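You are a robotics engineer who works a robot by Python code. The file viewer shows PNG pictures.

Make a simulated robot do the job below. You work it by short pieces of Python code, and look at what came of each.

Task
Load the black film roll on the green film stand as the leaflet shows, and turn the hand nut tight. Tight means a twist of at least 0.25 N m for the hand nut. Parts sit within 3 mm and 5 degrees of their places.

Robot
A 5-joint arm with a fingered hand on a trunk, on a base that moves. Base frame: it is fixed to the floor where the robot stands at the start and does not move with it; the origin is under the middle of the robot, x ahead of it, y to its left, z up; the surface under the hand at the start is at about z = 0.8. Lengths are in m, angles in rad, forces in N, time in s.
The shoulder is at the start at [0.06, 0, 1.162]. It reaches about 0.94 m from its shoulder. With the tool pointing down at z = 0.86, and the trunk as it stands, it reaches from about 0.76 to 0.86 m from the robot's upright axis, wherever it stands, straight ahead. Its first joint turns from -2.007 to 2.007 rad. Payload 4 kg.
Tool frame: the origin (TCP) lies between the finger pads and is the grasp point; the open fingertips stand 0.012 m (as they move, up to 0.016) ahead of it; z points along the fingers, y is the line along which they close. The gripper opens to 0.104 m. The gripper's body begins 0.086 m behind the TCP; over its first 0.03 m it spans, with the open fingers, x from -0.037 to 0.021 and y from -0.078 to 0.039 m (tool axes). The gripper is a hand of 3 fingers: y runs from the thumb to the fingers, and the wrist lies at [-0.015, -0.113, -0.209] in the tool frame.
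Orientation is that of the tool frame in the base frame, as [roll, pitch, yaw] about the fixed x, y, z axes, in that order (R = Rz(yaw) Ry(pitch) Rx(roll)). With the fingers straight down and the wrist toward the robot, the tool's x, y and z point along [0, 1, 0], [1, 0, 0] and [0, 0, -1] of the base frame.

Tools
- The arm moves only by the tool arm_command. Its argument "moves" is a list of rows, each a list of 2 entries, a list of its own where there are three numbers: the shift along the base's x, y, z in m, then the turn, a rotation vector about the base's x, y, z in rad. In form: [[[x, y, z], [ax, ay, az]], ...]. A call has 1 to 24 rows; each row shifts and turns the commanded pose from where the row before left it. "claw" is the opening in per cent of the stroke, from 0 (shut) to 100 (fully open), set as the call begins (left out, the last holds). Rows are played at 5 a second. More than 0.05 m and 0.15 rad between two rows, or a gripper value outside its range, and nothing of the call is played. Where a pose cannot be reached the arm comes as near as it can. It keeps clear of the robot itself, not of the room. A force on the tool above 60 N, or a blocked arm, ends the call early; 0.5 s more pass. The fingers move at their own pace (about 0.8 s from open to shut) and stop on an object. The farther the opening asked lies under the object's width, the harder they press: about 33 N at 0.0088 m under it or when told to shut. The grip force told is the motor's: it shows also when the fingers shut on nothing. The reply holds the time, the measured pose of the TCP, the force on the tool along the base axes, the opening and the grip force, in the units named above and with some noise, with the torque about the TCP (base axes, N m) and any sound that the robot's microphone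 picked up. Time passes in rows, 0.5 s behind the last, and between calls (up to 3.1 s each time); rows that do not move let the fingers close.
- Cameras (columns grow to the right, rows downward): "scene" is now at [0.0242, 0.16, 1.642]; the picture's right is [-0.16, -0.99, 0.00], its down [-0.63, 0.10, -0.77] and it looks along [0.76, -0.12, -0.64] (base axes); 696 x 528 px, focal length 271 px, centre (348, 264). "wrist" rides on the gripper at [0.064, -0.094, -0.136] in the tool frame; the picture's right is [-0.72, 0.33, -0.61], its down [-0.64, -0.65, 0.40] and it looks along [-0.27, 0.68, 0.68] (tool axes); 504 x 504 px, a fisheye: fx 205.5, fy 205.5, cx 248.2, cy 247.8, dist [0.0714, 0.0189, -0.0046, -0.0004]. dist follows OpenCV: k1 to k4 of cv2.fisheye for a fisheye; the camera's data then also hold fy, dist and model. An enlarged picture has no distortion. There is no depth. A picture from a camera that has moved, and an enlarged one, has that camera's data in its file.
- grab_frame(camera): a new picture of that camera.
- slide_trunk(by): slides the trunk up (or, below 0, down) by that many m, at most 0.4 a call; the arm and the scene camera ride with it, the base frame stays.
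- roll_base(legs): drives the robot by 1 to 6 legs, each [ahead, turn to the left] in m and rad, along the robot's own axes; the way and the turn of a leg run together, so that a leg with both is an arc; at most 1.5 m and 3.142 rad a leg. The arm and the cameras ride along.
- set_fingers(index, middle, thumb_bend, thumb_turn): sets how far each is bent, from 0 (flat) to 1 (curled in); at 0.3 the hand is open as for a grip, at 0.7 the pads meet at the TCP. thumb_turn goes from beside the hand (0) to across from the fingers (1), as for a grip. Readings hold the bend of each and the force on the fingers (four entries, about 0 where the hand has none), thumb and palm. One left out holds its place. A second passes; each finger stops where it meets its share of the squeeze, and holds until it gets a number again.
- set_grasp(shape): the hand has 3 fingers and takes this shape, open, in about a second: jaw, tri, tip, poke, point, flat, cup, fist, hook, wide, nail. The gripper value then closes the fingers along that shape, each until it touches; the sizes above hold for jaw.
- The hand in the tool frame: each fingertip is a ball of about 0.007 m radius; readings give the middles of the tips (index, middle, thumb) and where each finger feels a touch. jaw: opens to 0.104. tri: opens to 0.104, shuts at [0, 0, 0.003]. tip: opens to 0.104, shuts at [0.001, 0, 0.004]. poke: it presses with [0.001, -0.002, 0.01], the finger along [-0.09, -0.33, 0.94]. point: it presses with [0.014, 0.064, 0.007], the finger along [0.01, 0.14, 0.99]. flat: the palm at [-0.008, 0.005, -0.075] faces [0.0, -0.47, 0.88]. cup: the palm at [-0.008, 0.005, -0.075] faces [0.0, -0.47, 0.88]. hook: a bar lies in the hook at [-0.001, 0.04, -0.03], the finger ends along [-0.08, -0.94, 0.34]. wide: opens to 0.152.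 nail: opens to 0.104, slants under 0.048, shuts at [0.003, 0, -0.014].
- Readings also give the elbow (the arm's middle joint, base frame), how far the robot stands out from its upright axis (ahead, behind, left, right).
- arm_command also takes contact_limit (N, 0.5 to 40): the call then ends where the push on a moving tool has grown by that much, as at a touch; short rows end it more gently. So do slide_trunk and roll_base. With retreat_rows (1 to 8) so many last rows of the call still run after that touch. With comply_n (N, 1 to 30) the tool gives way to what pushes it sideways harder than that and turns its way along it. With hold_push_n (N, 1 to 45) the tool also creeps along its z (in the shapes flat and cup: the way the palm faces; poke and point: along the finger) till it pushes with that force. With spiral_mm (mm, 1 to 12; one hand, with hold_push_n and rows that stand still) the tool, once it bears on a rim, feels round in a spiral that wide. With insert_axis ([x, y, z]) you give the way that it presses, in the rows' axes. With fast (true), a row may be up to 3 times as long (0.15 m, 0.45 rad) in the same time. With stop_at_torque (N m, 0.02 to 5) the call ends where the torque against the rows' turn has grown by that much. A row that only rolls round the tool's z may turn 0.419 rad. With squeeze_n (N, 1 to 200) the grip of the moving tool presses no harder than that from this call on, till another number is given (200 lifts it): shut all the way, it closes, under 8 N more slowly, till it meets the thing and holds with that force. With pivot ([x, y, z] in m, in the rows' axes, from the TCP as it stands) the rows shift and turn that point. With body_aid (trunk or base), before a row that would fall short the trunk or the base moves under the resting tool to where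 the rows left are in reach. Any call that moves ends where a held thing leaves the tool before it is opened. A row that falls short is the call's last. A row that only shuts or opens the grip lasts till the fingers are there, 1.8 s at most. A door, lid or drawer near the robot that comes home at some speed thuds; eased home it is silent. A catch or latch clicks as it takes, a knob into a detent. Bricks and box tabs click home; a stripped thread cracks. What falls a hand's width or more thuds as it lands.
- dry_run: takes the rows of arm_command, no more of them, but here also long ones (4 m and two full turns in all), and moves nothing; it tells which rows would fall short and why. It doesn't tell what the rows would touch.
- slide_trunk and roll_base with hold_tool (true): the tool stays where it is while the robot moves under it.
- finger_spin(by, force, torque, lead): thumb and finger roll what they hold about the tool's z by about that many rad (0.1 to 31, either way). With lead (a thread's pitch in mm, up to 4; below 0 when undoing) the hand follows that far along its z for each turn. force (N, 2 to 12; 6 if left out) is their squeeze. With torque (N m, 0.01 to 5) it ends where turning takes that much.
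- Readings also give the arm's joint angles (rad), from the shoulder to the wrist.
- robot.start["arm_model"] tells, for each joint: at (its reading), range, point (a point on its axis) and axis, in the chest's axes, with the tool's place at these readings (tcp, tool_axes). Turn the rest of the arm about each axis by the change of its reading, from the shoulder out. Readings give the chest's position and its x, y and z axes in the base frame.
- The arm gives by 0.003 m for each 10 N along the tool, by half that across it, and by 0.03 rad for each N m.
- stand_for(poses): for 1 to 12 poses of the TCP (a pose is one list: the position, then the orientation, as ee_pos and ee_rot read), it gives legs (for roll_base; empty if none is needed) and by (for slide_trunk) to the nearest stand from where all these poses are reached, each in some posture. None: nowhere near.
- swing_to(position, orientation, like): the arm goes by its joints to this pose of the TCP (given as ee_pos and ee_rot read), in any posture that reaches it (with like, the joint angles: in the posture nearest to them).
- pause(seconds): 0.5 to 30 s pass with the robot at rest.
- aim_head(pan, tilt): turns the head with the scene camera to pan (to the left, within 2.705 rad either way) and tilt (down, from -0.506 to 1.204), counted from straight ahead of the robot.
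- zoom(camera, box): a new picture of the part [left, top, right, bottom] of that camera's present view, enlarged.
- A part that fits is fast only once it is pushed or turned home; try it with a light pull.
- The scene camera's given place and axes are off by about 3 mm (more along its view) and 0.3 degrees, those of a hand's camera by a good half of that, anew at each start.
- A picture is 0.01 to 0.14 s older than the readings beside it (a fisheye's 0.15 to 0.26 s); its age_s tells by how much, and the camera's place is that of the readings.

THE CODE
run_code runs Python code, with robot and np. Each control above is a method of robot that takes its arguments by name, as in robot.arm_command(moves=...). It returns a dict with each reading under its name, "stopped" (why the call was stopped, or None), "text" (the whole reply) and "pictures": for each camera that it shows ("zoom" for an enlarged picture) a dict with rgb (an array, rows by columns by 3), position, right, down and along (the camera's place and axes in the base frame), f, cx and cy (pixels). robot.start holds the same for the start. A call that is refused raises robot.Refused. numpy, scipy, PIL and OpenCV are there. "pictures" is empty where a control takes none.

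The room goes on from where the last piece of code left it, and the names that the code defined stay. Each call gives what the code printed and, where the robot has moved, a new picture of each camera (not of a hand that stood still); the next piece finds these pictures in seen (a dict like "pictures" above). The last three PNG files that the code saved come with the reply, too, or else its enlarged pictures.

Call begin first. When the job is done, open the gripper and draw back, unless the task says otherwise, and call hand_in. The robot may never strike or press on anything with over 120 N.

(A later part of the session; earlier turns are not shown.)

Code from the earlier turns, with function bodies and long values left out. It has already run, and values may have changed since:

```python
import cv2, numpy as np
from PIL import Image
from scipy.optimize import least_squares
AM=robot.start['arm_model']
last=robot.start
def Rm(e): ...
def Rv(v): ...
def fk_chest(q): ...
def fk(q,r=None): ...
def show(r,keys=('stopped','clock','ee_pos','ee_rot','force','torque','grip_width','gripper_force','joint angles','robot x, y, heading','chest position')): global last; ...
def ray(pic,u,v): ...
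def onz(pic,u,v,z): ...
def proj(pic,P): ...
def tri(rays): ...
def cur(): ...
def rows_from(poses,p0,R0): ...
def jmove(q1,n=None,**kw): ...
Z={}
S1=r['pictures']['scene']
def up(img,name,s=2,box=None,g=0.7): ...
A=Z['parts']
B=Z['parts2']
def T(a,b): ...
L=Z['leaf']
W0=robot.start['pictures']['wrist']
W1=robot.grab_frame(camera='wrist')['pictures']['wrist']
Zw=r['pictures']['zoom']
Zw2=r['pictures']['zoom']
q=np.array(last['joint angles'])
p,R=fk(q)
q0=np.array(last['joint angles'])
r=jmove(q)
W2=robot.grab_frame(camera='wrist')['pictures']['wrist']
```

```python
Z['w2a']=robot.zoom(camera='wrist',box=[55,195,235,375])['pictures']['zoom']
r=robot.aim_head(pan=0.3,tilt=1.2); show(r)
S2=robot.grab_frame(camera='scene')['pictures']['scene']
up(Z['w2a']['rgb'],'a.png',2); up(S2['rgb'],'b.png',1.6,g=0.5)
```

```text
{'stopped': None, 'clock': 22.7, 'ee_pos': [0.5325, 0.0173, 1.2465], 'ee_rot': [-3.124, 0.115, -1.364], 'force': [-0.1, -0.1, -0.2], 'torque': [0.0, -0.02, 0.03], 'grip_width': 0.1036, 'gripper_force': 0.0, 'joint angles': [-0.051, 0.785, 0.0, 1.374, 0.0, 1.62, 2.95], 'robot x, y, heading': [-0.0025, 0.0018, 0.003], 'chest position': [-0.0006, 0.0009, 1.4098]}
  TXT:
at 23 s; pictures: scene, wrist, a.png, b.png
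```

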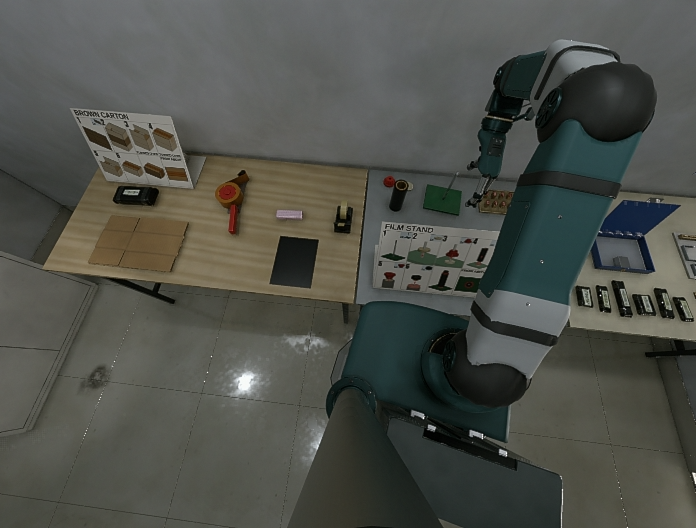

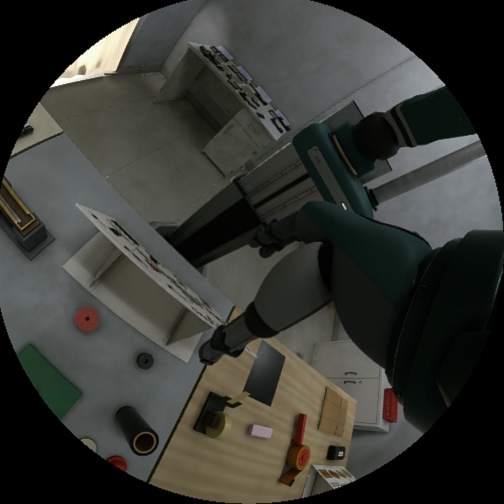

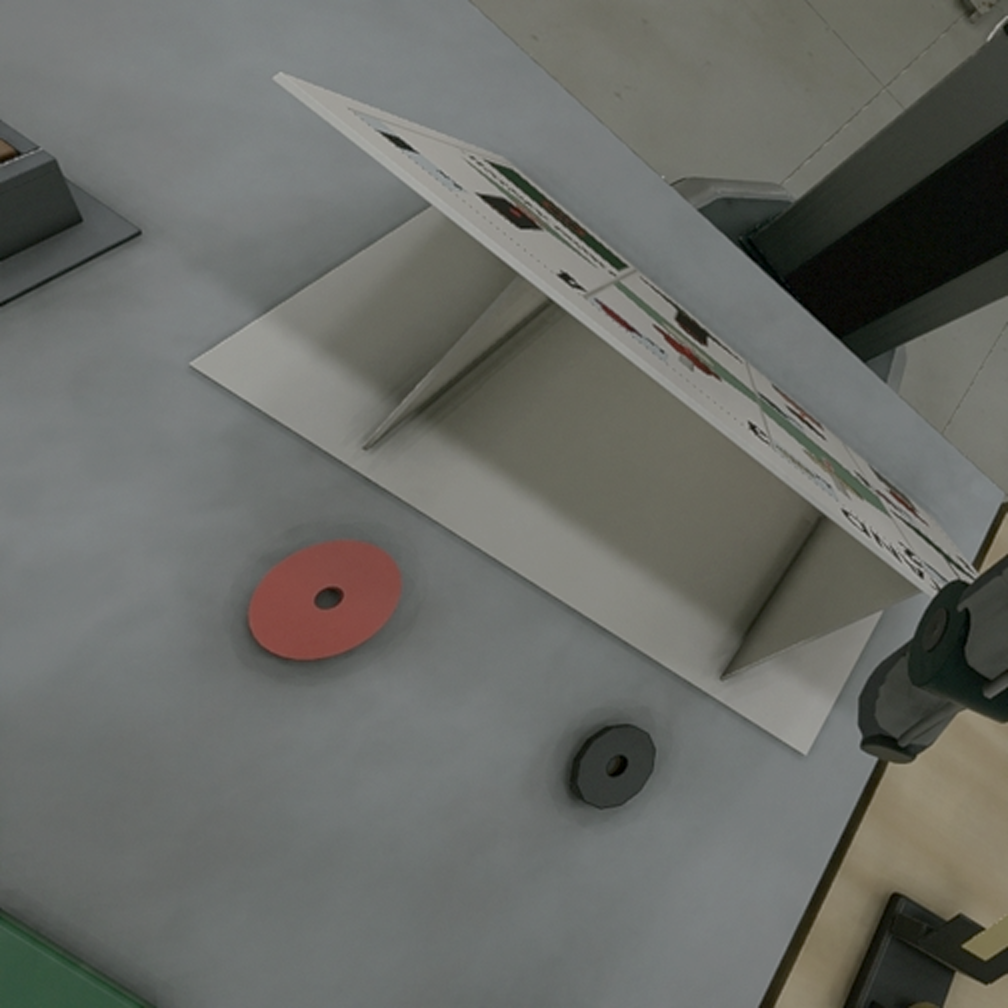

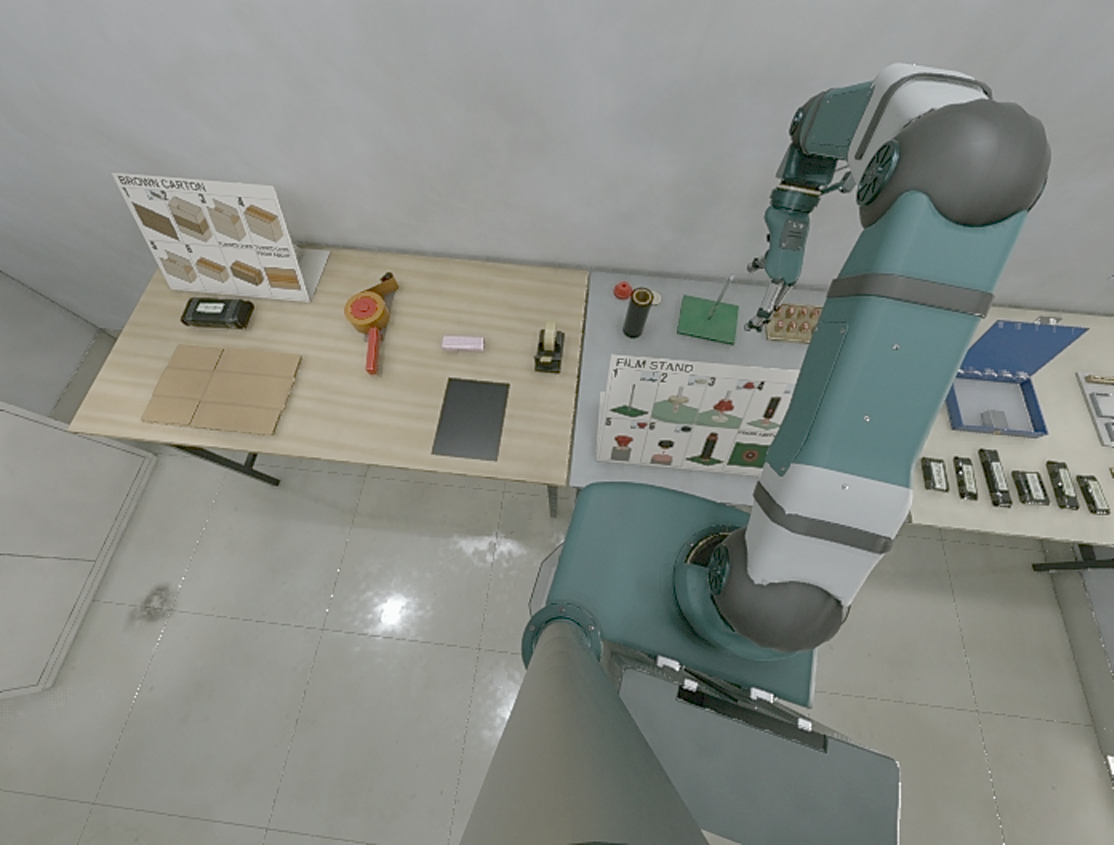

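```python
S0=robot.start['pictures']['scene']
print('wood foot R',onz(S2,553/1.6,517/1.6,0.02),'wood foot L',onz(S2,278/1.6,484/1.6,0.02))
print('base edge',onz(S2,530/1.6,610/1.6,0.2),onz(S2,543/1.6,560/1.6,0.2),onz(S2,560/1.6,543/1.6,0.2))
print('wood near edge',onz(S2,70/1.6,429/1.6,.8),onz(S2,567/1.6,483/1.6,.8))
print('S1 feet',onz(S1,314,423,0.02),onz(S1,330,408,0.02))
print('S0 feet',onz(S0,309,513,0.02),onz(S0,329,497,0.02),onz(S0,478,428,0.02))
P=Z['w2a']
print('leaf TR',tri([ray(L,604,20),ray(S1,442,228),ray(W1,415/2,844/2),ray(P,279/2,73/2)]))
print('leaf TL',tri([ray(L,68,185),ray(S1,301,266),ray(S2,610/1.6,355/1.6)]))
for n,(u,v),z in [('nut',(617,765),.82),('plug2',(328,598),.83),('baseR',(190,364),.803),('baseL',(806,754),.803),('strutR',(364,447),.803),('strutL',(722,679),.803)]:
    print(n,onz(P,u/2,v/2,z))
print('nut',tri([ray(P,617/2,765/2),ray(Zw,144,339),ray(W0,237,433)]))
print('plug2',tri([ray(P,328/2,598/2),ray(Zw2,290,186),ray(W0,287,482)]))
print('rodtop',tri([ray(A,475,95),ray(B,825/1.6,121/1.6),ray(Zw,458,157)]))
print('plug1',tri([ray(A,140,257),ray(B,213/1.6,456/1.6),ray(Zw,239,77)]))
print('washer',tri([ray(A,256,260),ray(Zw,316,124)]))
print('rolltop',tri([ray(A,213,269),ray(B,338/1.6,431/1.6),ray(Zw,175,133)]))
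r=robot.zoom(camera='scene',box=[290,280,406,368]);Z['foot']=r['pictures']['zoom']
```

```text
wood foot R [0.2653 0.2904 0.02  ] wood foot L [0.0491 1.4606 0.02  ]
base edge [-0.0924  0.2611  0.2   ] [0.0802 0.269  0.2   ] [0.1558 0.2275 0.2   ]
wood near edge [-0.0058  1.5097  0.8   ] [0.2393 0.2394 0.8   ]
S1 feet [0.2666 0.3007 0.02  ] [0.3234 0.2116 0.02  ]
S0 feet [0.2688 0.2966 0.02  ] [0.3095 0.2032 0.02  ] [ 0.4705 -0.6231  0.02  ]
leaf TR (array([ 0.5444, -0.1919,  1.0662]), [0.0025620200139436044, 0.005874980967951446, 0.008050513018222462, 0.003792756496378008])
leaf TL (array([0.4548, 0.2178, 1.0792]), [0.00037204780396871487, 0.0016678058794626352, 0.0012959155230971569])
nut [0.5778 0.1263 0.82  ]
plug2 [ 0.6108 -0.047   0.83  ]
baseR [ 0.5813 -0.1839  0.803 ]
baseL [0.5008 0.2284 0.803 ]
strutR [ 0.5549 -0.104   0.803 ]
strutL [0.5066 0.1453 0.803 ]
nut (array([0.5817, 0.1322, 0.8135]), [0.006037972043504694, 0.00362458241398485, 0.0025433474436791404])
plug2 (array([ 0.6151, -0.0433,  0.8228]), [0.006017433505864747, 0.005169720884781652, 0.000872448872712926])
rodtop (array([ 0.7975, -0.001 ,  1.0082]), [0.0032212556111571385, 0.0036341779934167683, 0.0067367725227576525])
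plug1 (array([0.8318, 0.2512, 0.8359]), [0.003251528739228983, 0.003316028000976568, 0.006533331555642024])
washer (array([0.8343, 0.1647, 0.8148]), [0.006195654972237687, 0.006195654972237644])
rolltop (array([0.7132, 0.1923, 0.9571]), [0.003059199201585346, 0.003409058290196466, 0.006457164251992222])
at 23 s; pictures: 031_zoom.png
```

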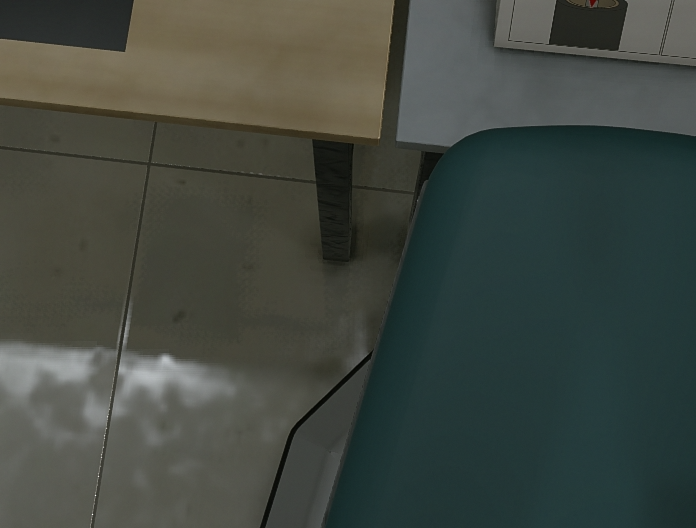

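```python
TA=0.19
U=np.array([np.cos(TA),np.sin(TA),0]);V=np.array([-np.sin(TA),np.cos(TA),0])
def uv(p): p=np.asarray(p); return np.array([p@U,p@V,p[2]])
def xy(u,v,z): return u*U+v*V+np.array([0,0,z])
print('chest corners',onz(S2,815/1.6,705/1.6,1.28),onz(S2,600/1.6,485/1.6,1.28))
q=np.array([0.0,0.15,0,2.1,0,0.25,0.0]); print(fk(q)[0])
q0=np.array(last['joint angles'])
for s in np.linspace(0,1,6): print(fk(q0+(q-q0)*s)[0])
r=jmove(q); print(r['stands out'])
r=robot.roll_base(legs=[[-0.2,0],[0,-1.373],[0.377,0],[0,1.763]]); show(r)
r=robot.aim_head(pan=0.0,tilt=1.2); show(r)
S3=robot.grab_frame(camera='scene')['pictures']['scene']; up(S3['rgb'],'a.png',1.6,g=0.5)
```

```text
chest corners [-0.0344 -0.1252  1.28  ] [0.1379 0.1736 1.28  ]
[0.5591 0.0158 1.3365]
[0.5313 0.0168 1.2464]
[0.5536 0.0352 1.2524]
[0.5638 0.0478 1.2703]
[0.5635 0.0494 1.2912]
[0.5598 0.038  1.3119]
[0.5591 0.0158 1.3365]
{'stopped': None, 'clock': 27.8, 'ee_pos': [0.5622, 0.015, 1.3388], 'ee_rot': [-3.141, 0.0, 1.57], 'force': [-1.7, -1.0, 0.0], 'torque': [-0.02, -0.03, -0.03], 'grip_width': 0.1036, 'gripper_force': 0.1, 'joint angles': [0.002, 0.15, 0.0, 2.096, 0.0, 0.25, 0.0], 'robot x, y, heading': [-0.0025, 0.0018, 0.003], 'chest position': [0.0004, -0.0001, 1.4109]}
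  TXT: 
[0.637, 0.286, 0.326, 0.326]
{'stopped': None, 'clock': 38.9, 'ee_pos': [0.385, -0.1536, 1.339], 'ee_rot': [-3.141, -0.002, 1.934], 'force': [0.1, -0.5, -0.5], 'torque': [0.05, 0.01, -0.01], 'grip_width': 0.1036, 'gripper_force': 0.1, 'joint angles': [0.002, 0.15, 0.0, 2.096, 0.0, 0.251, -0.002], 'robot x, y, heading': [-0.1357, -0.3686, 0.368], 'chest position': [-0.1345, -0.367, 1.41]}
  TXT: 
{'stopped': None, 'clock': 40.0, 'ee_pos': [0.3862, -0.1549, 1.3391], 'ee_rot': [-3.142, -0.001, 1.932], 'force': [0.1, -0.1, -0.1], 'torque': [-0.03, 0.02, 0.01], 'grip_width': 0.1036, 'gripper_force': 0.1, 'joint angles': [0.0, 0.15, 0.0, 2.096, 0.0, 0.251, 0.0], 'robot x, y, heading': [-0.1357, -0.3686, 0.367], 'chest position': [-0.1344, -0.3671, 1.41]}
  TXT:
at 40 s; pictures: scene, wrist, a.png
```

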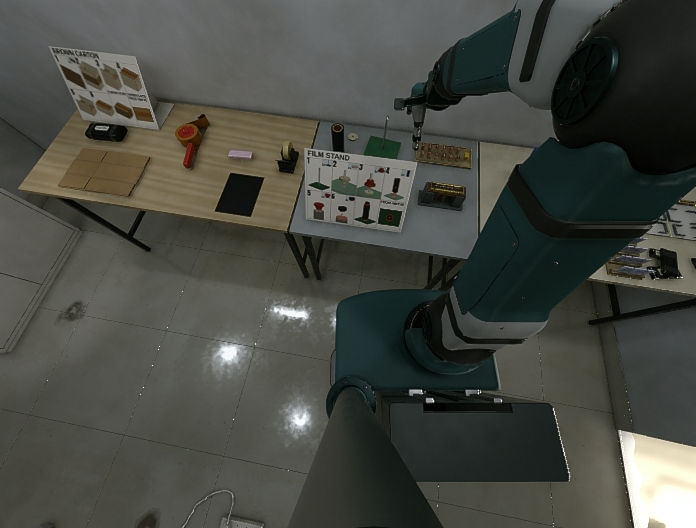

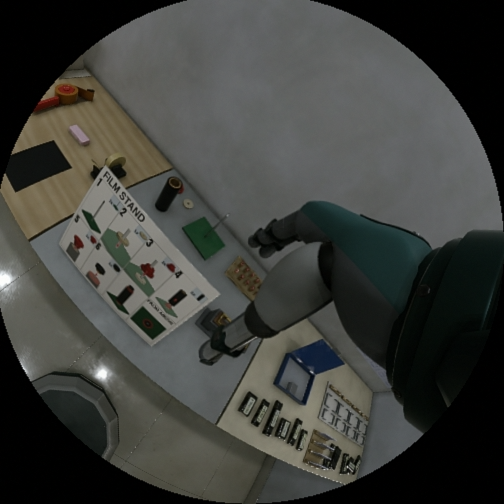

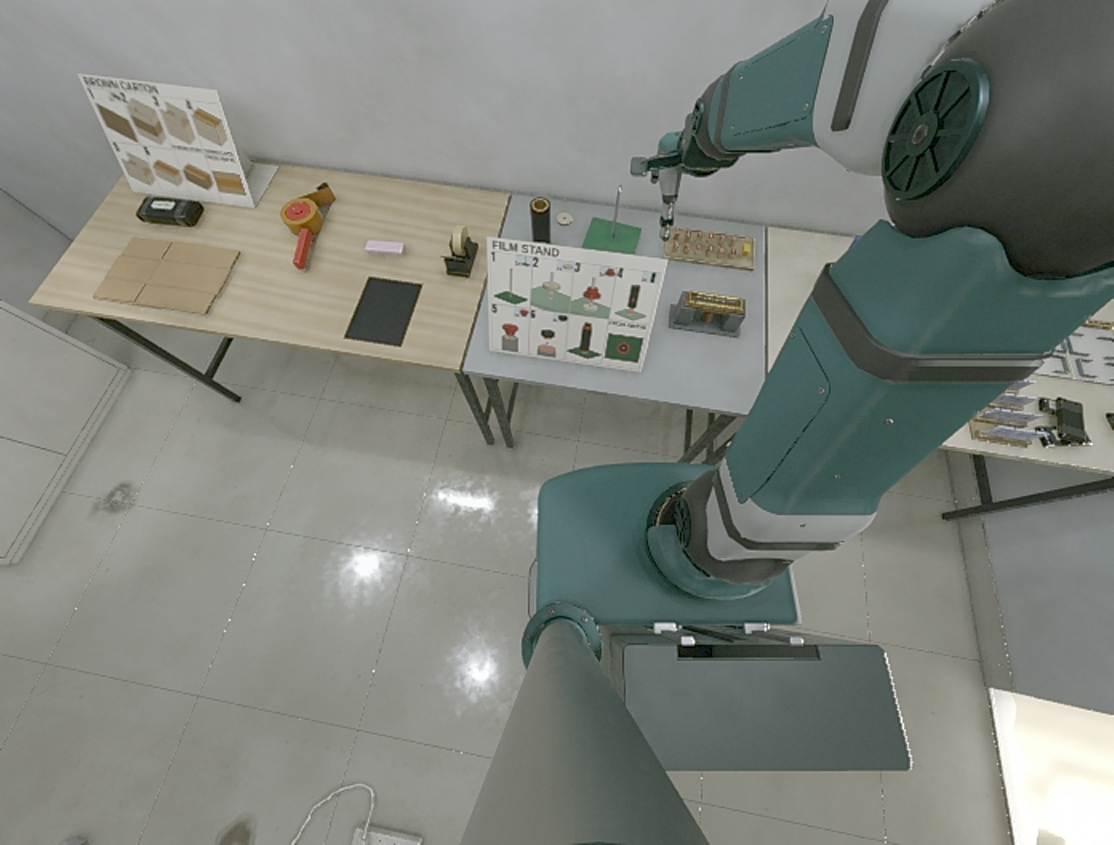

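```python
W3=seen['wrist']
for n,(u,v),z in [('NL',(464,373),.8),('N2',(745,416),.8),('FL',(512,195),.8),('FR',(765,226),.8),('R',(767,370),.8),('footL',(509,445),.01),('woodfoot',(490,443),.01)]:
    print(n,uv(onz(S3,u/1.6,v/1.6,z)))
print('table NR (wrist)',uv(onz(W3,217,424,.8)),'NL',uv(onz(W3,30,240,.8)))
bx,by,bh=last['robot x, y, heading']
for u,v in [(35,380),(57,372),(84,374),(103,389),(118,417),(118,443),(108,468)]:
    for z in (0.2,0.3):
        p=onz(W3,u,v,z); d=p[:2]-[bx,by]; print(z,np.hypot(*d).round(3),(np.arctan2(d[1],d[0])-bh).round(2),end=' | ')
    print()
q=np.array(last['joint angles']); q[0]=0.9
r=jmove(q); print(r['stands out'])
S4=robot.grab_frame(camera='scene')['pictures']['scene']
Z['under']=robot.zoom(camera='scene',box=[280,180,520,330])['pictures']['zoom']; up(Z['under']['rgb'],'a.png',1.5,g=0.5)
```

```text
NL [0.2695 0.1778 0.8   ]
N2 [ 0.2716 -0.5789  0.8   ]
FL [0.9318 0.184  0.8   ]
FR [ 0.9385 -0.6315  0.8   ]
R [ 0.4192 -0.6361  0.8   ]
footL [0.33   0.1482 0.01  ]
woodfoot [0.3247 0.2339 0.01  ]
table NR (wrist) [ 0.2841 -0.6294  0.8   ] NL [0.2829 0.1932 0.8   ]
0.2 0.28 1.03 | 0.3 0.283 0.93 | 
0.2 0.297 0.63 | 0.3 0.308 0.57 | 
0.2 0.315 0.18 | 0.3 0.327 0.18 | 
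0.2 0.303 -0.21 | 0.3 0.314 -0.17 | 
0.2 0.289 -0.78 | 0.3 0.29 -0.68 | 
0.2 0.281 -1.28 | 0.3 0.266 -1.14 | 
0.2 0.291 -1.8 | 0.3 0.256 -1.67 | 
{'stopped': None, 'clock': 43.0, 'ee_pos': [0.3614, -0.5903, 1.3402], 'ee_rot': [-3.135, 0.001, 1.031], 'force': [-0.5, 0.6, 1.0], 'torque': [-0.03, -0.02, 0.0], 'grip_width': 0.1036, 'gripper_force': 0.0, 'joint angles': [0.901, 0.15, 0.0, 2.091, 0.0, 0.26, 0.0], 'robot x, y, heading': [-0.1357, -0.3686, 0.367], 'chest position': [-0.1342, -0.3671, 1.41]}
  TXT: 
[0.436, 0.286, 0.326, 0.455]
at 43 s; pictures: scene, wrist, a.png
```

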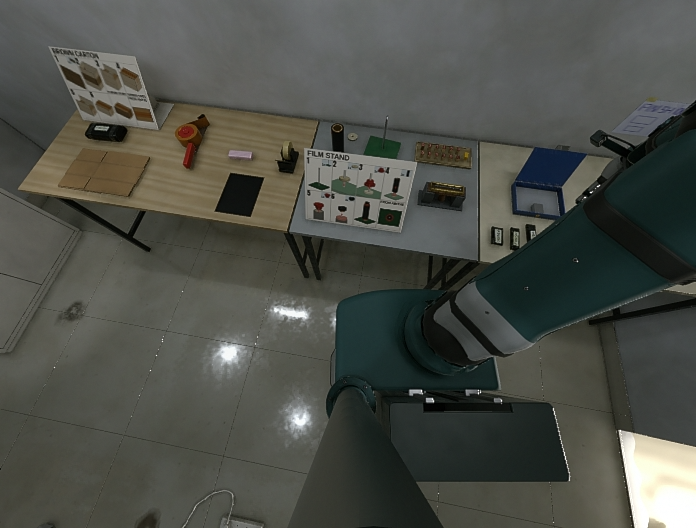

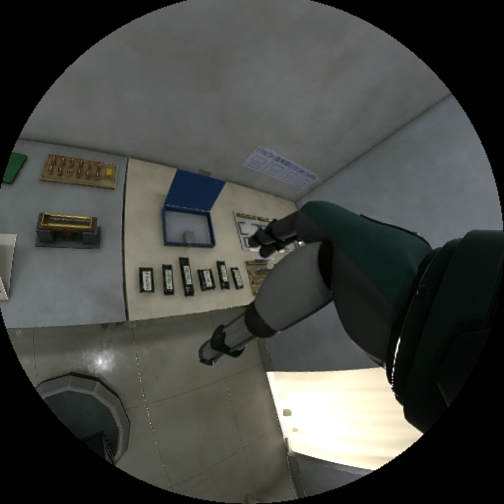

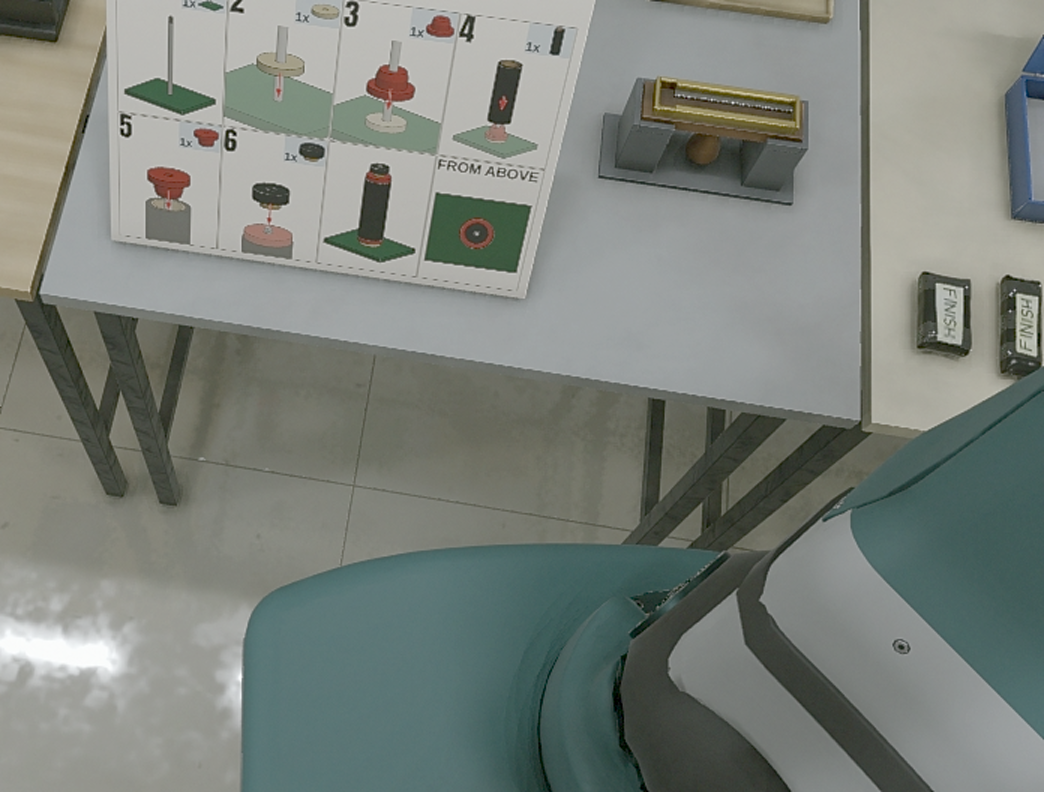

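```python
bx,by,bh=last['robot x, y, heading']
t=xy(0.155,-0.228,0); d=t[:2]-[bx,by]; h=np.arctan2(d[1],d[0]); print(h,np.hypot(*d))
r=robot.roll_base(legs=[[0,float(h-bh)],[float(np.hypot(*d))-0.12,0]]); show(r)
bx,by,bh=last['robot x, y, heading']; print(uv([bx,by,0]))
r=robot.roll_base(legs=[[0.12,0]],contact_limit=10); show(r)
bx,by,bh=last['robot x, y, heading']; print(uv([bx,by,0]))
r=robot.aim_head(pan=0.0,tilt=1.0); show(r)
```

```text
0.48396003648384567 0.3739106403150436
{'stopped': None, 'clock': 45.8, 'ee_pos': [0.611, -0.4097, 1.3402], 'ee_rot': [-3.137, 0.002, 1.151], 'force': [0.0, 0.3, -0.5], 'torque': [-0.02, 0.01, 0.02], 'grip_width': 0.1036, 'gripper_force': 0.0, 'joint angles': [0.902, 0.15, 0.0, 2.091, 0.0, 0.26, -0.002], 'robot x, y, heading': [0.0944, -0.2519, 0.477], 'chest position': [0.0953, -0.2474, 1.4106]}
  TXT: 
[ 0.0451 -0.2652  0.    ]
{'stopped': None, 'clock': 48.7, 'ee_pos': [0.7164, -0.357, 1.339], 'ee_rot': [-3.137, 0.002, 1.151], 'force': [0.3, 0.5, -0.6], 'torque': [-0.03, 0.04, -0.01], 'grip_width': 0.1036, 'gripper_force': 0.2, 'joint angles': [0.902, 0.15, 0.0, 2.091, 0.0, 0.26, -0.002], 'robot x, y, heading': [0.1975, -0.1933, 0.48], 'chest position': [0.1994, -0.1923, 1.4099]}
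  TXT: 
[ 0.1574 -0.2271  0.    ]
{'stopped': None, 'clock': 49.8, 'ee_pos': [0.7155, -0.3563, 1.3394], 'ee_rot': [-3.137, 0.002, 1.151], 'force': [-0.3, 0.5, 0.2], 'torque': [-0.01, 0.0, 0.01], 'grip_width': 0.1036, 'gripper_force': 0.0, 'joint angles': [0.902, 0.15, 0.0, 2.091, 0.0, 0.26, -0.002], 'robot x, y, heading': [0.1973, -0.1934, 0.48], 'chest position': [0.1983, -0.1928, 1.411]}
  TXT:
at 50 s; pictures: scene, wrist
```

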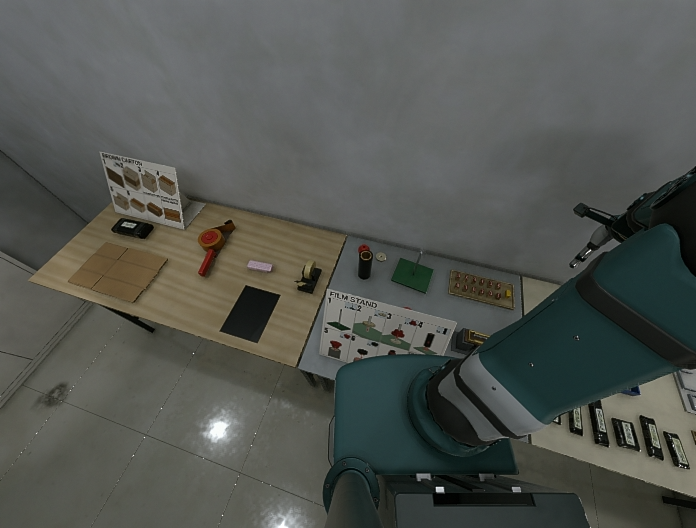

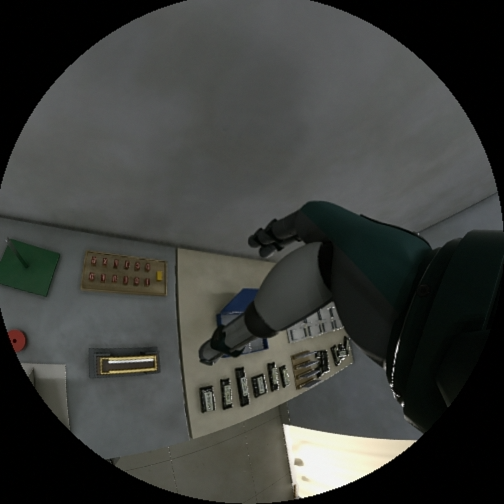

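```python
LO=np.array([r_[0] for r_ in AM['range']]);HI=np.array([r_[1] for r_ in AM['range']]); IDX=[0,1,3,5,6]
def joints_pts(q,r=None):
    r=r or last
    C=np.array(r['chest axes']).T; c=np.array(r['chest position'])
    R=np.eye(3); t=np.zeros(3); pts=[]
    for i in range(7):
        ax=np.array(AM['axis'][i]); p=np.array(AM['point'][i]); pts.append(C@(R@p+t)+c)
        if np.linalg.norm(ax)<.5: continue
        Ri=Rv(ax/np.linalg.norm(ax)*(q[i]-AM['at'][i])); t=R@(p-Ri@p)+t; R=R@Ri
    return pts
def ik(p,lean=0.,pitch=0.,flip=False,q0=None,r=None):
    r=r or last
    if q0 is None:
        d=np.array(r['chest axes'])@(np.array(p)-r['chest position'])
        q0=np.array([-np.arctan2(d[1],d[0]-.06),0.9,0,1.3,0,0.3,0.0])
        if flip: q0[5]=1.5;q0[6]=2.9*(1 if lean>=0 else -1)
    q0=np.array(q0,float)
    def f(x):
        q=np.zeros(7);q[IDX]=x;P,R=fk(q,r)
        return np.r_[P-p,0.3*(R[2,1]-np.sin(pitch)),0.3*(R[2,0]-np.sin(lean))]
    s=least_squares(f,np.clip(q0[IDX],LO[IDX]+1e-3,HI[IDX]-1e-3),bounds=(LO[IDX],HI[IDX]))
    q=np.zeros(7);q[IDX]=s.x
    return q,np.linalg.norm(s.fun)
def seg(a,b,n=25): return np.linspace(a,b,n)
OB={}
def mkleaf():
    TL=xy(.49,.13,1.08);TR=xy(.496,-.292,1.08);BL=xy(.343,.126,.8);BR=xy(.348,-.297,.8)
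    pts=[seg(TL+(BL-TL)*s,TR+(BR-TR)*s,43) for s in np.linspace(0,1,30)]
    for v in (0.047,-0.207):
        pts.append(seg(xy(.526,v,.803),xy(.45,v,1.0)))
    return np.vstack(pts),0.003
OB['leaf']=mkleaf()
OB['rod']=(seg(np.array([.80,-.004,.81]),np.array([.80,-.004,1.005])),0.005)
OB['roll']=(seg(np.array([.713,.191,.81]),np.array([.713,.191,.945])),0.029)
WALL=0.932
def body(q,r=None,op=0.104):
    J=joints_pts(q,r);P,R=fk(q,r); T=lambda v:P+R@np.array(v)
    e=op/2+0.008
    return {'upper':(seg(J[1],J[3],15),.06),'fore':(seg(J[3],J[5],30),.048),'wrist':(seg(J[5],T([-.012,-.05,-.12]),10),.04),
      'palm':(seg(T([-.005,-.04,-.11]),T([-.003,.02,-.085]),6),.026),'cam':(seg(T([.064,-.094,-.136]),T([.03,-.094,-.15]),3),.022),
      'fing':(np.vstack([seg(T([-.003,.02,-.085]),T([-.003,e-.002,-.04]),5),seg(T([-.003,e-.002,-.04]),T([-.003,e-.002,-.0]),5)]),.016),
      'thumb':(seg(T([0,-.04,-.09]),T([0,-e,0]),8),.011)}
from scipy.spatial.distance import cdist
def clear(q,r=None,op=0.104,skip=()):
    Bd=body(q,r,op); out={}
    for on,(op_,orad) in OB.items():
        if on in skip: continue
        out[on]=min((round(float(cdist(bp,op_).min()-br-orad),3),bn) for bn,(bp,br) in Bd.items())
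    out['wall']=min((round(float(WALL-(bp@U).max()-br),3),bn) for bn,(bp,br) in Bd.items())
    return out
def trunk(dz): 
    r=dict(last); r['chest position']=list(np.array(last['chest position'])+[0,0,dz]); return r
for dz in (0,-0.06,-0.12):
  print('dz',dz)
  for n,p,lean,fl in [('washer',[.834,.163,.812],.6,0),('plug1',[.831,.25,.826],.6,0),('rod low',[.80,-.004,.83],.6,0),('rod hi',[.80,-.004,1.03],.6,0),('roll',[.713,.191,.925],0,0),('roll hi',[.80,-.004,1.16],0,0),('plug2',[.615,-.043,.825],.1,1),('nut',[.582,.132,.815],.1,1),('nut-',[.582,.132,.815],-.1,1)]:
    q,e=ik(np.array(p),lean,flip=fl,r=trunk(dz)); print(n,q[IDX].round(2),round(e,4),clear(q,trunk(dz),op=.06))
Z['p3']=robot.zoom(camera='scene',box=[335,222,451,310])['pictures']['zoom']; up(Z['p3']['rgb'],'a.png',2)
```

```text
dz 0
washer [ 0.02  1.85  0.86 -0.42  0.85] 0.0 {'leaf': (0.074, 'fore'), 'rod': (0.057, 'wrist'), 'roll': (-0.006, 'cam'), 'wall': (0.034, 'fing')}
plug1 [-0.09  1.94  0.57 -0.22  0.85] 0.0 {'leaf': (0.065, 'fore'), 'rod': (0.108, 'fore'), 'roll': (-0.021, 'cam'), 'wall': (0.019, 'fing')}
rod low [ 0.26  1.66  1.4  -0.77  0.85] 0.0 {'leaf': (0.053, 'fore'), 'rod': (0.015, 'fing'), 'roll': (0.131, 'cam'), 'wall': (0.103, 'fing')}
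rod hi [ 0.26  1.07  1.93 -0.71  0.85] 0.0 {'leaf': (0.116, 'fore'), 'rod': (0.022, 'fing'), 'roll': (0.165, 'thumb'), 'wall': (0.103, 'fing')}
roll [-0.15  1.3   1.57 -0.37 -0.  ] 0.0 {'leaf': (0.107, 'fore'), 'rod': (0.156, 'wrist'), 'roll': (-0.009, 'fing'), 'wall': (0.146, 'fing')}
roll hi [ 0.22  0.68  1.92 -0.1  -0.  ] 0.0 {'leaf': (0.251, 'thumb'), 'rod': (0.138, 'fing'), 'roll': (0.261, 'thumb'), 'wall': (0.095, 'fing')}
plug2 [0.13 1.62 1.18 0.97 3.  ] 0.0549 {'leaf': (0.039, 'fing'), 'rod': (0.039, 'fore'), 'roll': (0.132, 'fore'), 'wall': (0.182, 'fore')}
nut [-0.27  1.8   0.75  1.23  3.  ] 0.0549 {'leaf': (0.044, 'fing'), 'rod': (0.16, 'cam'), 'roll': (-0.011, 'cam'), 'wall': (0.195, 'cam')}
nut- [-0.29  1.82  0.7   1.25 -3.  ] 0.0548 {'leaf': (0.037, 'fing'), 'rod': (0.162, 'cam'), 'roll': (0.001, 'cam'), 'wall': (0.205, 'fore')}
dz -0.06
washer [ 0.02  1.63  1.15 -0.48  0.85] 0.0 {'leaf': (0.086, 'fore'), 'rod': (0.057, 'wrist'), 'roll': (-0.006, 'cam'), 'wall': (0.034, 'fing')}
plug1 [-0.09  1.67  0.95 -0.33  0.85] 0.0 {'leaf': (0.087, 'fore'), 'rod': (0.108, 'fore'), 'roll': (-0.021, 'cam'), 'wall': (0.019, 'fing')}
rod low [ 0.26  1.48  1.6  -0.79  0.85] 0.0 {'leaf': (0.055, 'fore'), 'rod': (0.015, 'fing'), 'roll': (0.131, 'cam'), 'wall': (0.103, 'fing')}
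rod hi [ 0.26  0.9   2.03 -0.64  0.85] 0.0 {'leaf': (0.116, 'fore'), 'rod': (0.022, 'fing'), 'roll': (0.165, 'thumb'), 'wall': (0.103, 'fing')}
roll [-0.15  1.14  1.69 -0.33 -0.  ] 0.0 {'leaf': (0.107, 'fore'), 'rod': (0.156, 'wrist'), 'roll': (-0.009, 'fing'), 'wall': (0.146, 'fing')}
roll hi [ 0.22  0.54  1.92  0.03 -0.  ] 0.0 {'leaf': (0.251, 'thumb'), 'rod': (0.138, 'fing'), 'roll': (0.261, 'thumb'), 'wall': (0.095, 'fing')}
plug2 [0.13 1.43 1.38 0.96 3.  ] 0.0549 {'leaf': (0.039, 'fing'), 'rod': (0.039, 'fore'), 'roll': (0.132, 'fore'), 'wall': (0.182, 'fore')}
nut [-0.27  1.58  1.03  1.17  3.  ] 0.0549 {'leaf': (0.044, 'fing'), 'rod': (0.16, 'cam'), 'roll': (-0.011, 'cam'), 'wall': (0.195, 'cam')}
nut- [-0.29  1.59  1.    1.18 -3.  ] 0.0548 {'leaf': (0.037, 'fing'), 'rod': (0.162, 'cam'), 'roll': (0.001, 'cam'), 'wall': (0.205, 'fore')}
dz -0.12
washer [ 0.02  1.45  1.34 -0.5   0.85] 0.0 {'leaf': (0.088, 'fore'), 'rod': (0.057, 'wrist'), 'roll': (-0.006, 'cam'), 'wall': (0.034, 'fing')}
plug1 [-0.09  1.48  1.17 -0.36  0.85] 0.0 {'leaf': (0.093, 'fore'), 'rod': (0.108, 'fore'), 'roll': (-0.021, 'cam'), 'wall': (0.019, 'fing')}
rod low [ 0.26  1.3   1.76 -0.77  0.85] 0.0 {'leaf': (0.054, 'fore'), 'rod': (0.015, 'fing'), 'roll': (0.131, 'cam'), 'wall': (0.103, 'fing')}
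rod hi [ 0.26  0.73  2.09 -0.53  0.85] 0.0 {'leaf': (0.116, 'fore'), 'rod': (0.022, 'fing'), 'roll': (0.165, 'thumb'), 'wall': (0.103, 'fing')}
roll [-0.15  0.98  1.78 -0.26 -0.  ] 0.0 {'leaf': (0.106, 'fore'), 'rod': (0.156, 'wrist'), 'roll': (-0.009, 'fing'), 'wall': (0.146, 'fing')}
roll hi [ 0.22  0.43  1.9   0.17 -0.  ] 0.0 {'leaf': (0.251, 'thumb'), 'rod': (0.138, 'fing'), 'roll': (0.261, 'thumb'), 'wall': (0.095, 'fing')}
plug2 [0.13 1.27 1.52 0.98 3.  ] 0.0549 {'leaf': (0.039, 'fing'), 'rod': (0.039, 'fore'), 'roll': (0.132, 'fore'), 'wall': (0.182, 'fore')}
nut [-0.27  1.4   1.21  1.16  3.  ] 0.0549 {'leaf': (0.044, 'fing'), 'rod': (0.16, 'cam'), 'roll': (-0.011, 'cam'), 'wall': (0.195, 'cam')}
nut- [-0.29  1.41  1.19  1.17 -3.  ] 0.0548 {'leaf': (0.037, 'fing'), 'rod': (0.162, 'cam'), 'roll': (0.001, 'cam'), 'wall': (0.205, 'fore')}
at 50 s; pictures: a.png
```

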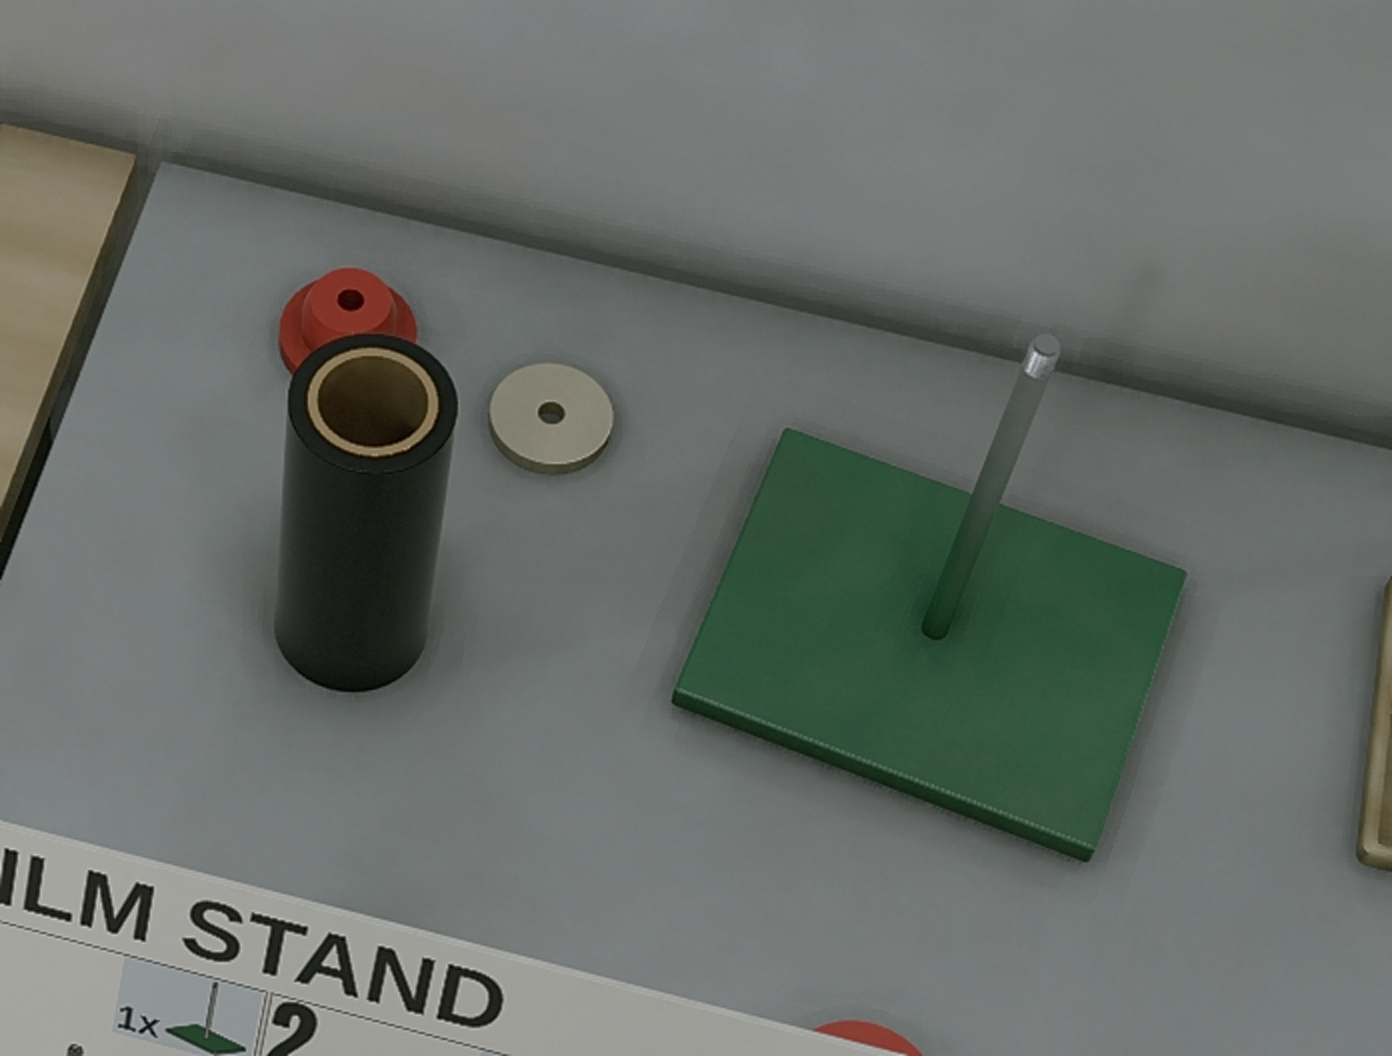

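```python
import time
t0=time.time()
rs=[robot.pause(seconds=0.5) for i in range(8)]
print(time.time()-t0, rs[-1]['clock'])
for k in ('ee_pos','ee_rot','force','torque','joint angles','chest position'):
    a=np.array([x[k] for x in rs]); print(k,a.mean(0),a.std(0))
last=rs[-1]
print(fk(np.mean([x['joint angles'] for x in rs],0))[0])
from scipy.ndimage import map_coordinates, gaussian_filter1d
def sample(pic,P):
    uvp=proj(pic,P.reshape(-1,3)); im=pic['rgb'].astype(float)
    o=np.stack([map_coordinates(im[...,c],[uvp[:,1]-0.5,uvp[:,0]-0.5],order=1,mode='nearest') for c in range(3)],-1)
    return o.reshape(P.shape[:-1]+(3,))
def topview(pic,c,half=0.04,res=0.0002):
    s=np.arange(-half,half,res); X,Y=np.meshgrid(-s,-s,indexing='ij')
    return sample(pic,np.stack([c[0]+X,c[1]+Y,np.full_like(X,c[2])],-1))
def fitcircle(pic,c,rad,win=0.003,ang=None,fixr=False,it=3,n=90,sig=3):
    c=np.array(c,float); th=np.linspace(0,2*np.pi,n,endpoint=False) if ang is None else np.asarray(ang)
    D=np.stack([np.cos(th),np.sin(th),0*th],1)
    for k in range(it):
        rr=np.linspace(max(rad-win,2e-4),rad+win,81)
        I=sample(pic,c+D[:,None,:]*rr[None,:,None]); G=np.linalg.norm(gaussian_filter1d(I,sig,axis=1,order=1,mode='nearest'),axis=2)
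        j=G.argmax(1); E=c[:2]+D[:,:2]*rr[j][:,None]
        f=lambda x:np.linalg.norm(E-x[:2],axis=1)-(rad if fixr else x[2])
        s=least_squares(f,[c[0],c[1],rad],loss='cauchy',f_scale=2e-4)
        c[:2]=s.x[:2]; rad=rad if fixr else s.x[2]; win=max(win*0.5,0.0008)
    return c,rad,float(np.median(np.abs(s.fun)))
P=Z['p3']
for n,(u,v),z,rad in [('washer',(551,412),.808,.021),('washer hole',(551,412),.808,.0045),('plug1 top',(349,300),.83,.0155),('plug1 hole',(350,299),.83,.0045),('roll in',(373,402),.95,.017),('core out',(373,402),.95,.02),('roll out',(373,402),.95,.026),('rodtop',(1045,346),1.0,.003)]:
    print(n,fitcircle(P,onz(P,u/2,v/2,z),rad,win=0.0018))
print('rodtop',tri([ray(A,475,95),ray(B,825/1.6,121/1.6),ray(P,1045/2,346/2),ray(S3,620/1.6,186/1.6)]))
print('washer',tri([ray(A,256,260),ray(P,551/2,412/2)]))
print('plug1',tri([ray(A,140,257),ray(B,213/1.6,456/1.6),ray(P,175,149.5)]))
print('rolltop',tri([ray(A,213,269),ray(B,338/1.6,431/1.6),ray(P,373/2,201)]))
```

```text
4.053116083145142 53.9
ee_pos [ 0.7156 -0.3562  1.3394] [0. 0. 0.]
ee_rot [-3.137  0.002  1.151] [0. 0. 0.]
force [-0.1375  0.3     0.05  ] [0.3871 0.5701 0.5679]
torque [ 0.005   0.0012 -0.005 ] [0.0235 0.0257 0.0194]
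joint angles [ 0.902  0.15   0.     2.091  0.     0.26  -0.002] [0. 0. 0. 0. 0. 0. 0.]
chest position [ 0.1984 -0.1928  1.411 ] [0. 0. 0.]
[ 0.7155 -0.3557  1.3402]
washer (array([0.8382, 0.1604, 0.808 ]), np.float64(0.02376617169542407), 0.00010793212117812465)
washer hole (array([0.8382, 0.1601, 0.808 ]), np.float64(0.005299609421476531), 0.0001282242094948539)
plug1 top (array([0.8359, 0.2478, 0.83  ]), np.float64(0.01602610634331282), 0.00016769164752525843)
plug1 hole (array([0.836 , 0.2479, 0.83  ]), np.float64(0.005316065169987641), 0.00010736090704630691)
roll in (array([0.719 , 0.1898, 0.95  ]), np.float64(0.0189494470389872), 7.388587198981812e-05)
core out (array([0.719 , 0.1898, 0.95  ]), np.float64(0.018947915089002076), 7.797990933727447e-05)
roll out (array([0.7188, 0.1898, 0.95  ]), np.float64(0.028823587200045544), 8.476665873751073e-05)
rodtop (array([ 0.8084, -0.0077,  1.    ]), np.float64(0.004556873558371494), 0.0001613872599192244)
rodtop (array([ 0.8108, -0.0072,  0.9957]), [0.0014341917070279091, 0.00019053042036108167, 0.0003454379644684966, 0.0012533781893831974])
washer (array([0.8408, 0.1607, 0.8024]), [0.0014326237532431654, 0.00143262375324309])
plug1 (array([0.839 , 0.2497, 0.8252]), [0.0012262685985843533, 0.0006142897653961223, 0.0006212706350799356])
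rolltop (array([0.7199, 0.1902, 0.9472]), [0.0008254392969222465, 0.0002774393066233172, 0.0005867555484081415])
at 54 s; pictures: scene, wrist
```

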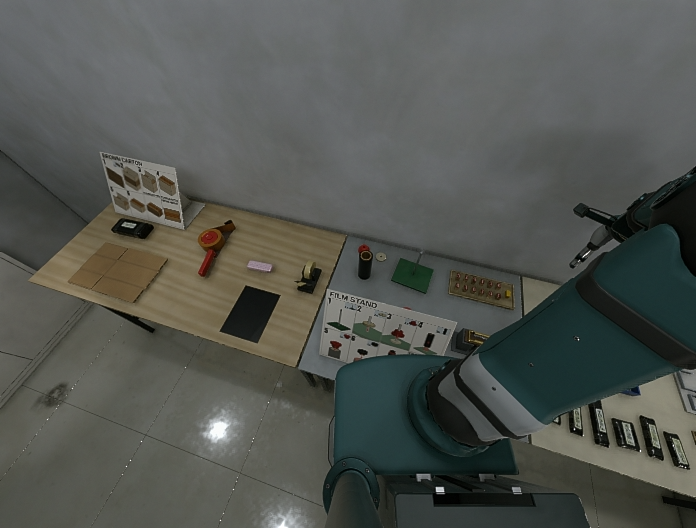

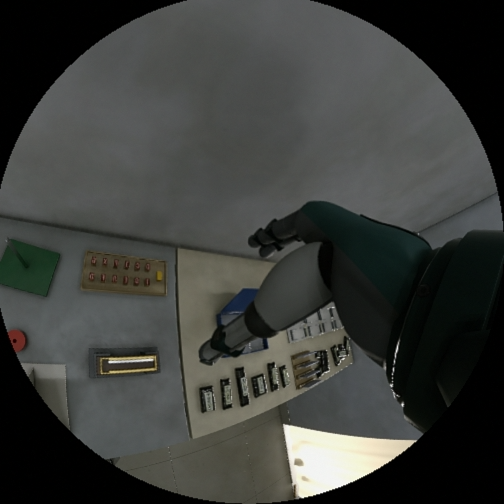

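```python
def state():
    p,R=cur(); return p,np.arcsin(R[2,0]),np.arcsin(R[2,1])
def plan(p1,lean=None,pitch=None,step=0.03,astep=0.1,op=0.104,skip=()):
    p0,l0,t0=state(); q=np.array(last['joint angles']); p1=np.array(p1,float)
    lean=l0 if lean is None else lean; pitch=t0 if pitch is None else pitch
    n=int(max(1,np.ceil(np.linalg.norm(p1-p0)/step),np.ceil(abs(lean-l0)*1.7/astep),np.ceil(abs(pitch-t0)/astep)))
    while True:
        poses=[];worst={};q=np.array(last['joint angles']);emax=0
        for i in range(1,n+1):
            s=i/n; p=p0+(p1-p0)*s; q,e=ik(p,l0+(lean-l0)*s,t0+(pitch-t0)*s,q0=q); emax=max(emax,e)
            poses.append((p,fk(q)[1]))
            for k,v in clear(q,op=op,skip=skip).items(): worst[k]=min(worst.get(k,(9,'')),v)
        rows=rows_from(poses,*cur())
        if max(np.linalg.norm(b) for a,b in rows)<0.145: break
        n+=max(1,n//3)
    return rows,worst,emax,q
def brief(r):
    global last
    last=r; p,l,t=state()
    ex=[x for x in r['text'].split('\n') if not any(x.startswith(k+':') for k in r.keys())]
    print('t',r['clock'],'p',p,'lean %.3f pitch %.3f'%(l,t),'F',r['force'],'T',r['torque'],'w',r['grip_width'],'gf',r['gripper_force'],'STOP:'+str(r['stopped']) if r['stopped'] else '',' | '.join(ex))
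def goto(p1,lean=None,pitch=None,step=0.03,astep=0.1,op=0.104,skip=(),minc=0.008,**kw):
    rows,worst,e,q=plan(p1,lean,pitch,step,astep,op,skip)
    if e>2e-3 or min(v[0] for v in worst.values())<minc:
        raise RuntimeError(f'plan refused e={e} {worst}')
    for i in range(0,len(rows),24):
        r=robot.arm_command(moves=rows[i:i+24],**kw); brief(r)
        if r['stopped']: break
    return r
def zoom_at(cam,P,half=None,base=None):
    base=base or robot.grab_frame(camera=cam)['pictures'][cam]
    u,v=proj(base,P)[0]
    if cam=='scene':
        h=half or 58; w=h; hh=h*528/696; W,H=696,528
    else:
        h=half or 28; w=hh=h; W=H=504
    u=min(max(u,w),W-w); v=min(max(v,hh),H-hh)
    z=robot.zoom(camera=cam,box=[float(u-w),float(v-hh),float(u+w),float(v+hh)])['pictures']['zoom']
    z=dict(z); z['ee']=cur(); return z
FE={'washer':([.839,.1605,.807],.0237),'plug1':([.837,.2485,.828],.016),'roll':([.719,.19,.949],.019),'rod':([.809,-.0075,.998],.0045),'plug2':([.617,-.043,.828],.027),'nut':([.583,.132,.815],.0185)}
SV=[]
def survey():
    b=robot.grab_frame(camera='wrist')['pictures']['wrist']; d={'base':b,'ee':cur(),'z':{}}
    for n,(c,rad) in FE.items():
        u,v=proj(b,c)[0]
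        if np.hypot(u-248,v-248)<215: d['z'][n]=zoom_at('wrist',c,28,b)
    SV.append(d)
def montage(pics,name,s=0.5,cols=6,g=0.7):
    ims=[cv2.resize(p if isinstance(p,np.ndarray) else p['rgb'],None,fx=s,fy=s,interpolation=cv2.INTER_AREA if s<1 else cv2.INTER_CUBIC) for p in pics]
    h=max(i.shape[0] for i in ims);w=max(i.shape[1] for i in ims); rows=(len(ims)+cols-1)//cols
    M=np.zeros((rows*h,min(cols,len(ims))*w,3),np.uint8)
    for k,i in enumerate(ims): M[(k//cols)*h:(k//cols)*h+i.shape[0],(k%cols)*w:(k%cols)*w+i.shape[1]]=np.clip(i,0,255)
    Image.fromarray((255*(M/255.)**g).astype(np.uint8)).save(name)
goto([.76,-.03,1.22],0,0)
for p,l,t in [([.76,-.03,1.12],0,-0.2),([.72,.08,1.13],0.5,-0.2),([.68,.20,1.12],0,-0.3),([.72,.22,1.1],-0.4,-0.2),([.76,.16,1.06],0.6,0)]:
    goto(p,l,t); survey()
montage([d['z'].get(n,np.zeros((504,504,3),np.uint8)) for d in SV for n in FE],'a.png',0.4)
```

```text
t 57.5 p [ 0.7614 -0.0269  1.2208] lean 0.002 pitch -0.004 F [-0.3, -0.4, -0.7] T [-0.01, 0.02, -0.01] w 0.1036 gf 0.0  
t 59.3 p [ 0.7591 -0.0321  1.1181] lean 0.000 pitch -0.196 F [0.0, 0.6, 0.0] T [-0.01, 0.01, 0.01] w 0.1036 gf 0.1  
t 61.5 p [0.7218 0.0813 1.1324] lean 0.496 pitch -0.204 F [-0.4, -0.4, -0.5] T [0.05, 0.0, 0.01] w 0.1036 gf 0.0  
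t 64.4 p [0.6802 0.2003 1.1195] lean 0.000 pitch -0.297 F [-0.4, -0.1, 0.7] T [0.01, -0.01, -0.04] w 0.1036 gf 0.1  
t 66.8 p [0.7175 0.2192 1.0985] lean -0.396 pitch -0.204 F [-0.2, 0.4, 0.1] T [0.02, 0.01, -0.01] w 0.1036 gf 0.1  
t 70.5 p [0.7616 0.1614 1.0598] lean 0.600 pitch -0.007 F [0.4, -0.6, 0.0] T [0.02, 0.03, -0.02] w 0.1036 gf 0.1
at 71 s; pictures: scene, wrist, a.png
```

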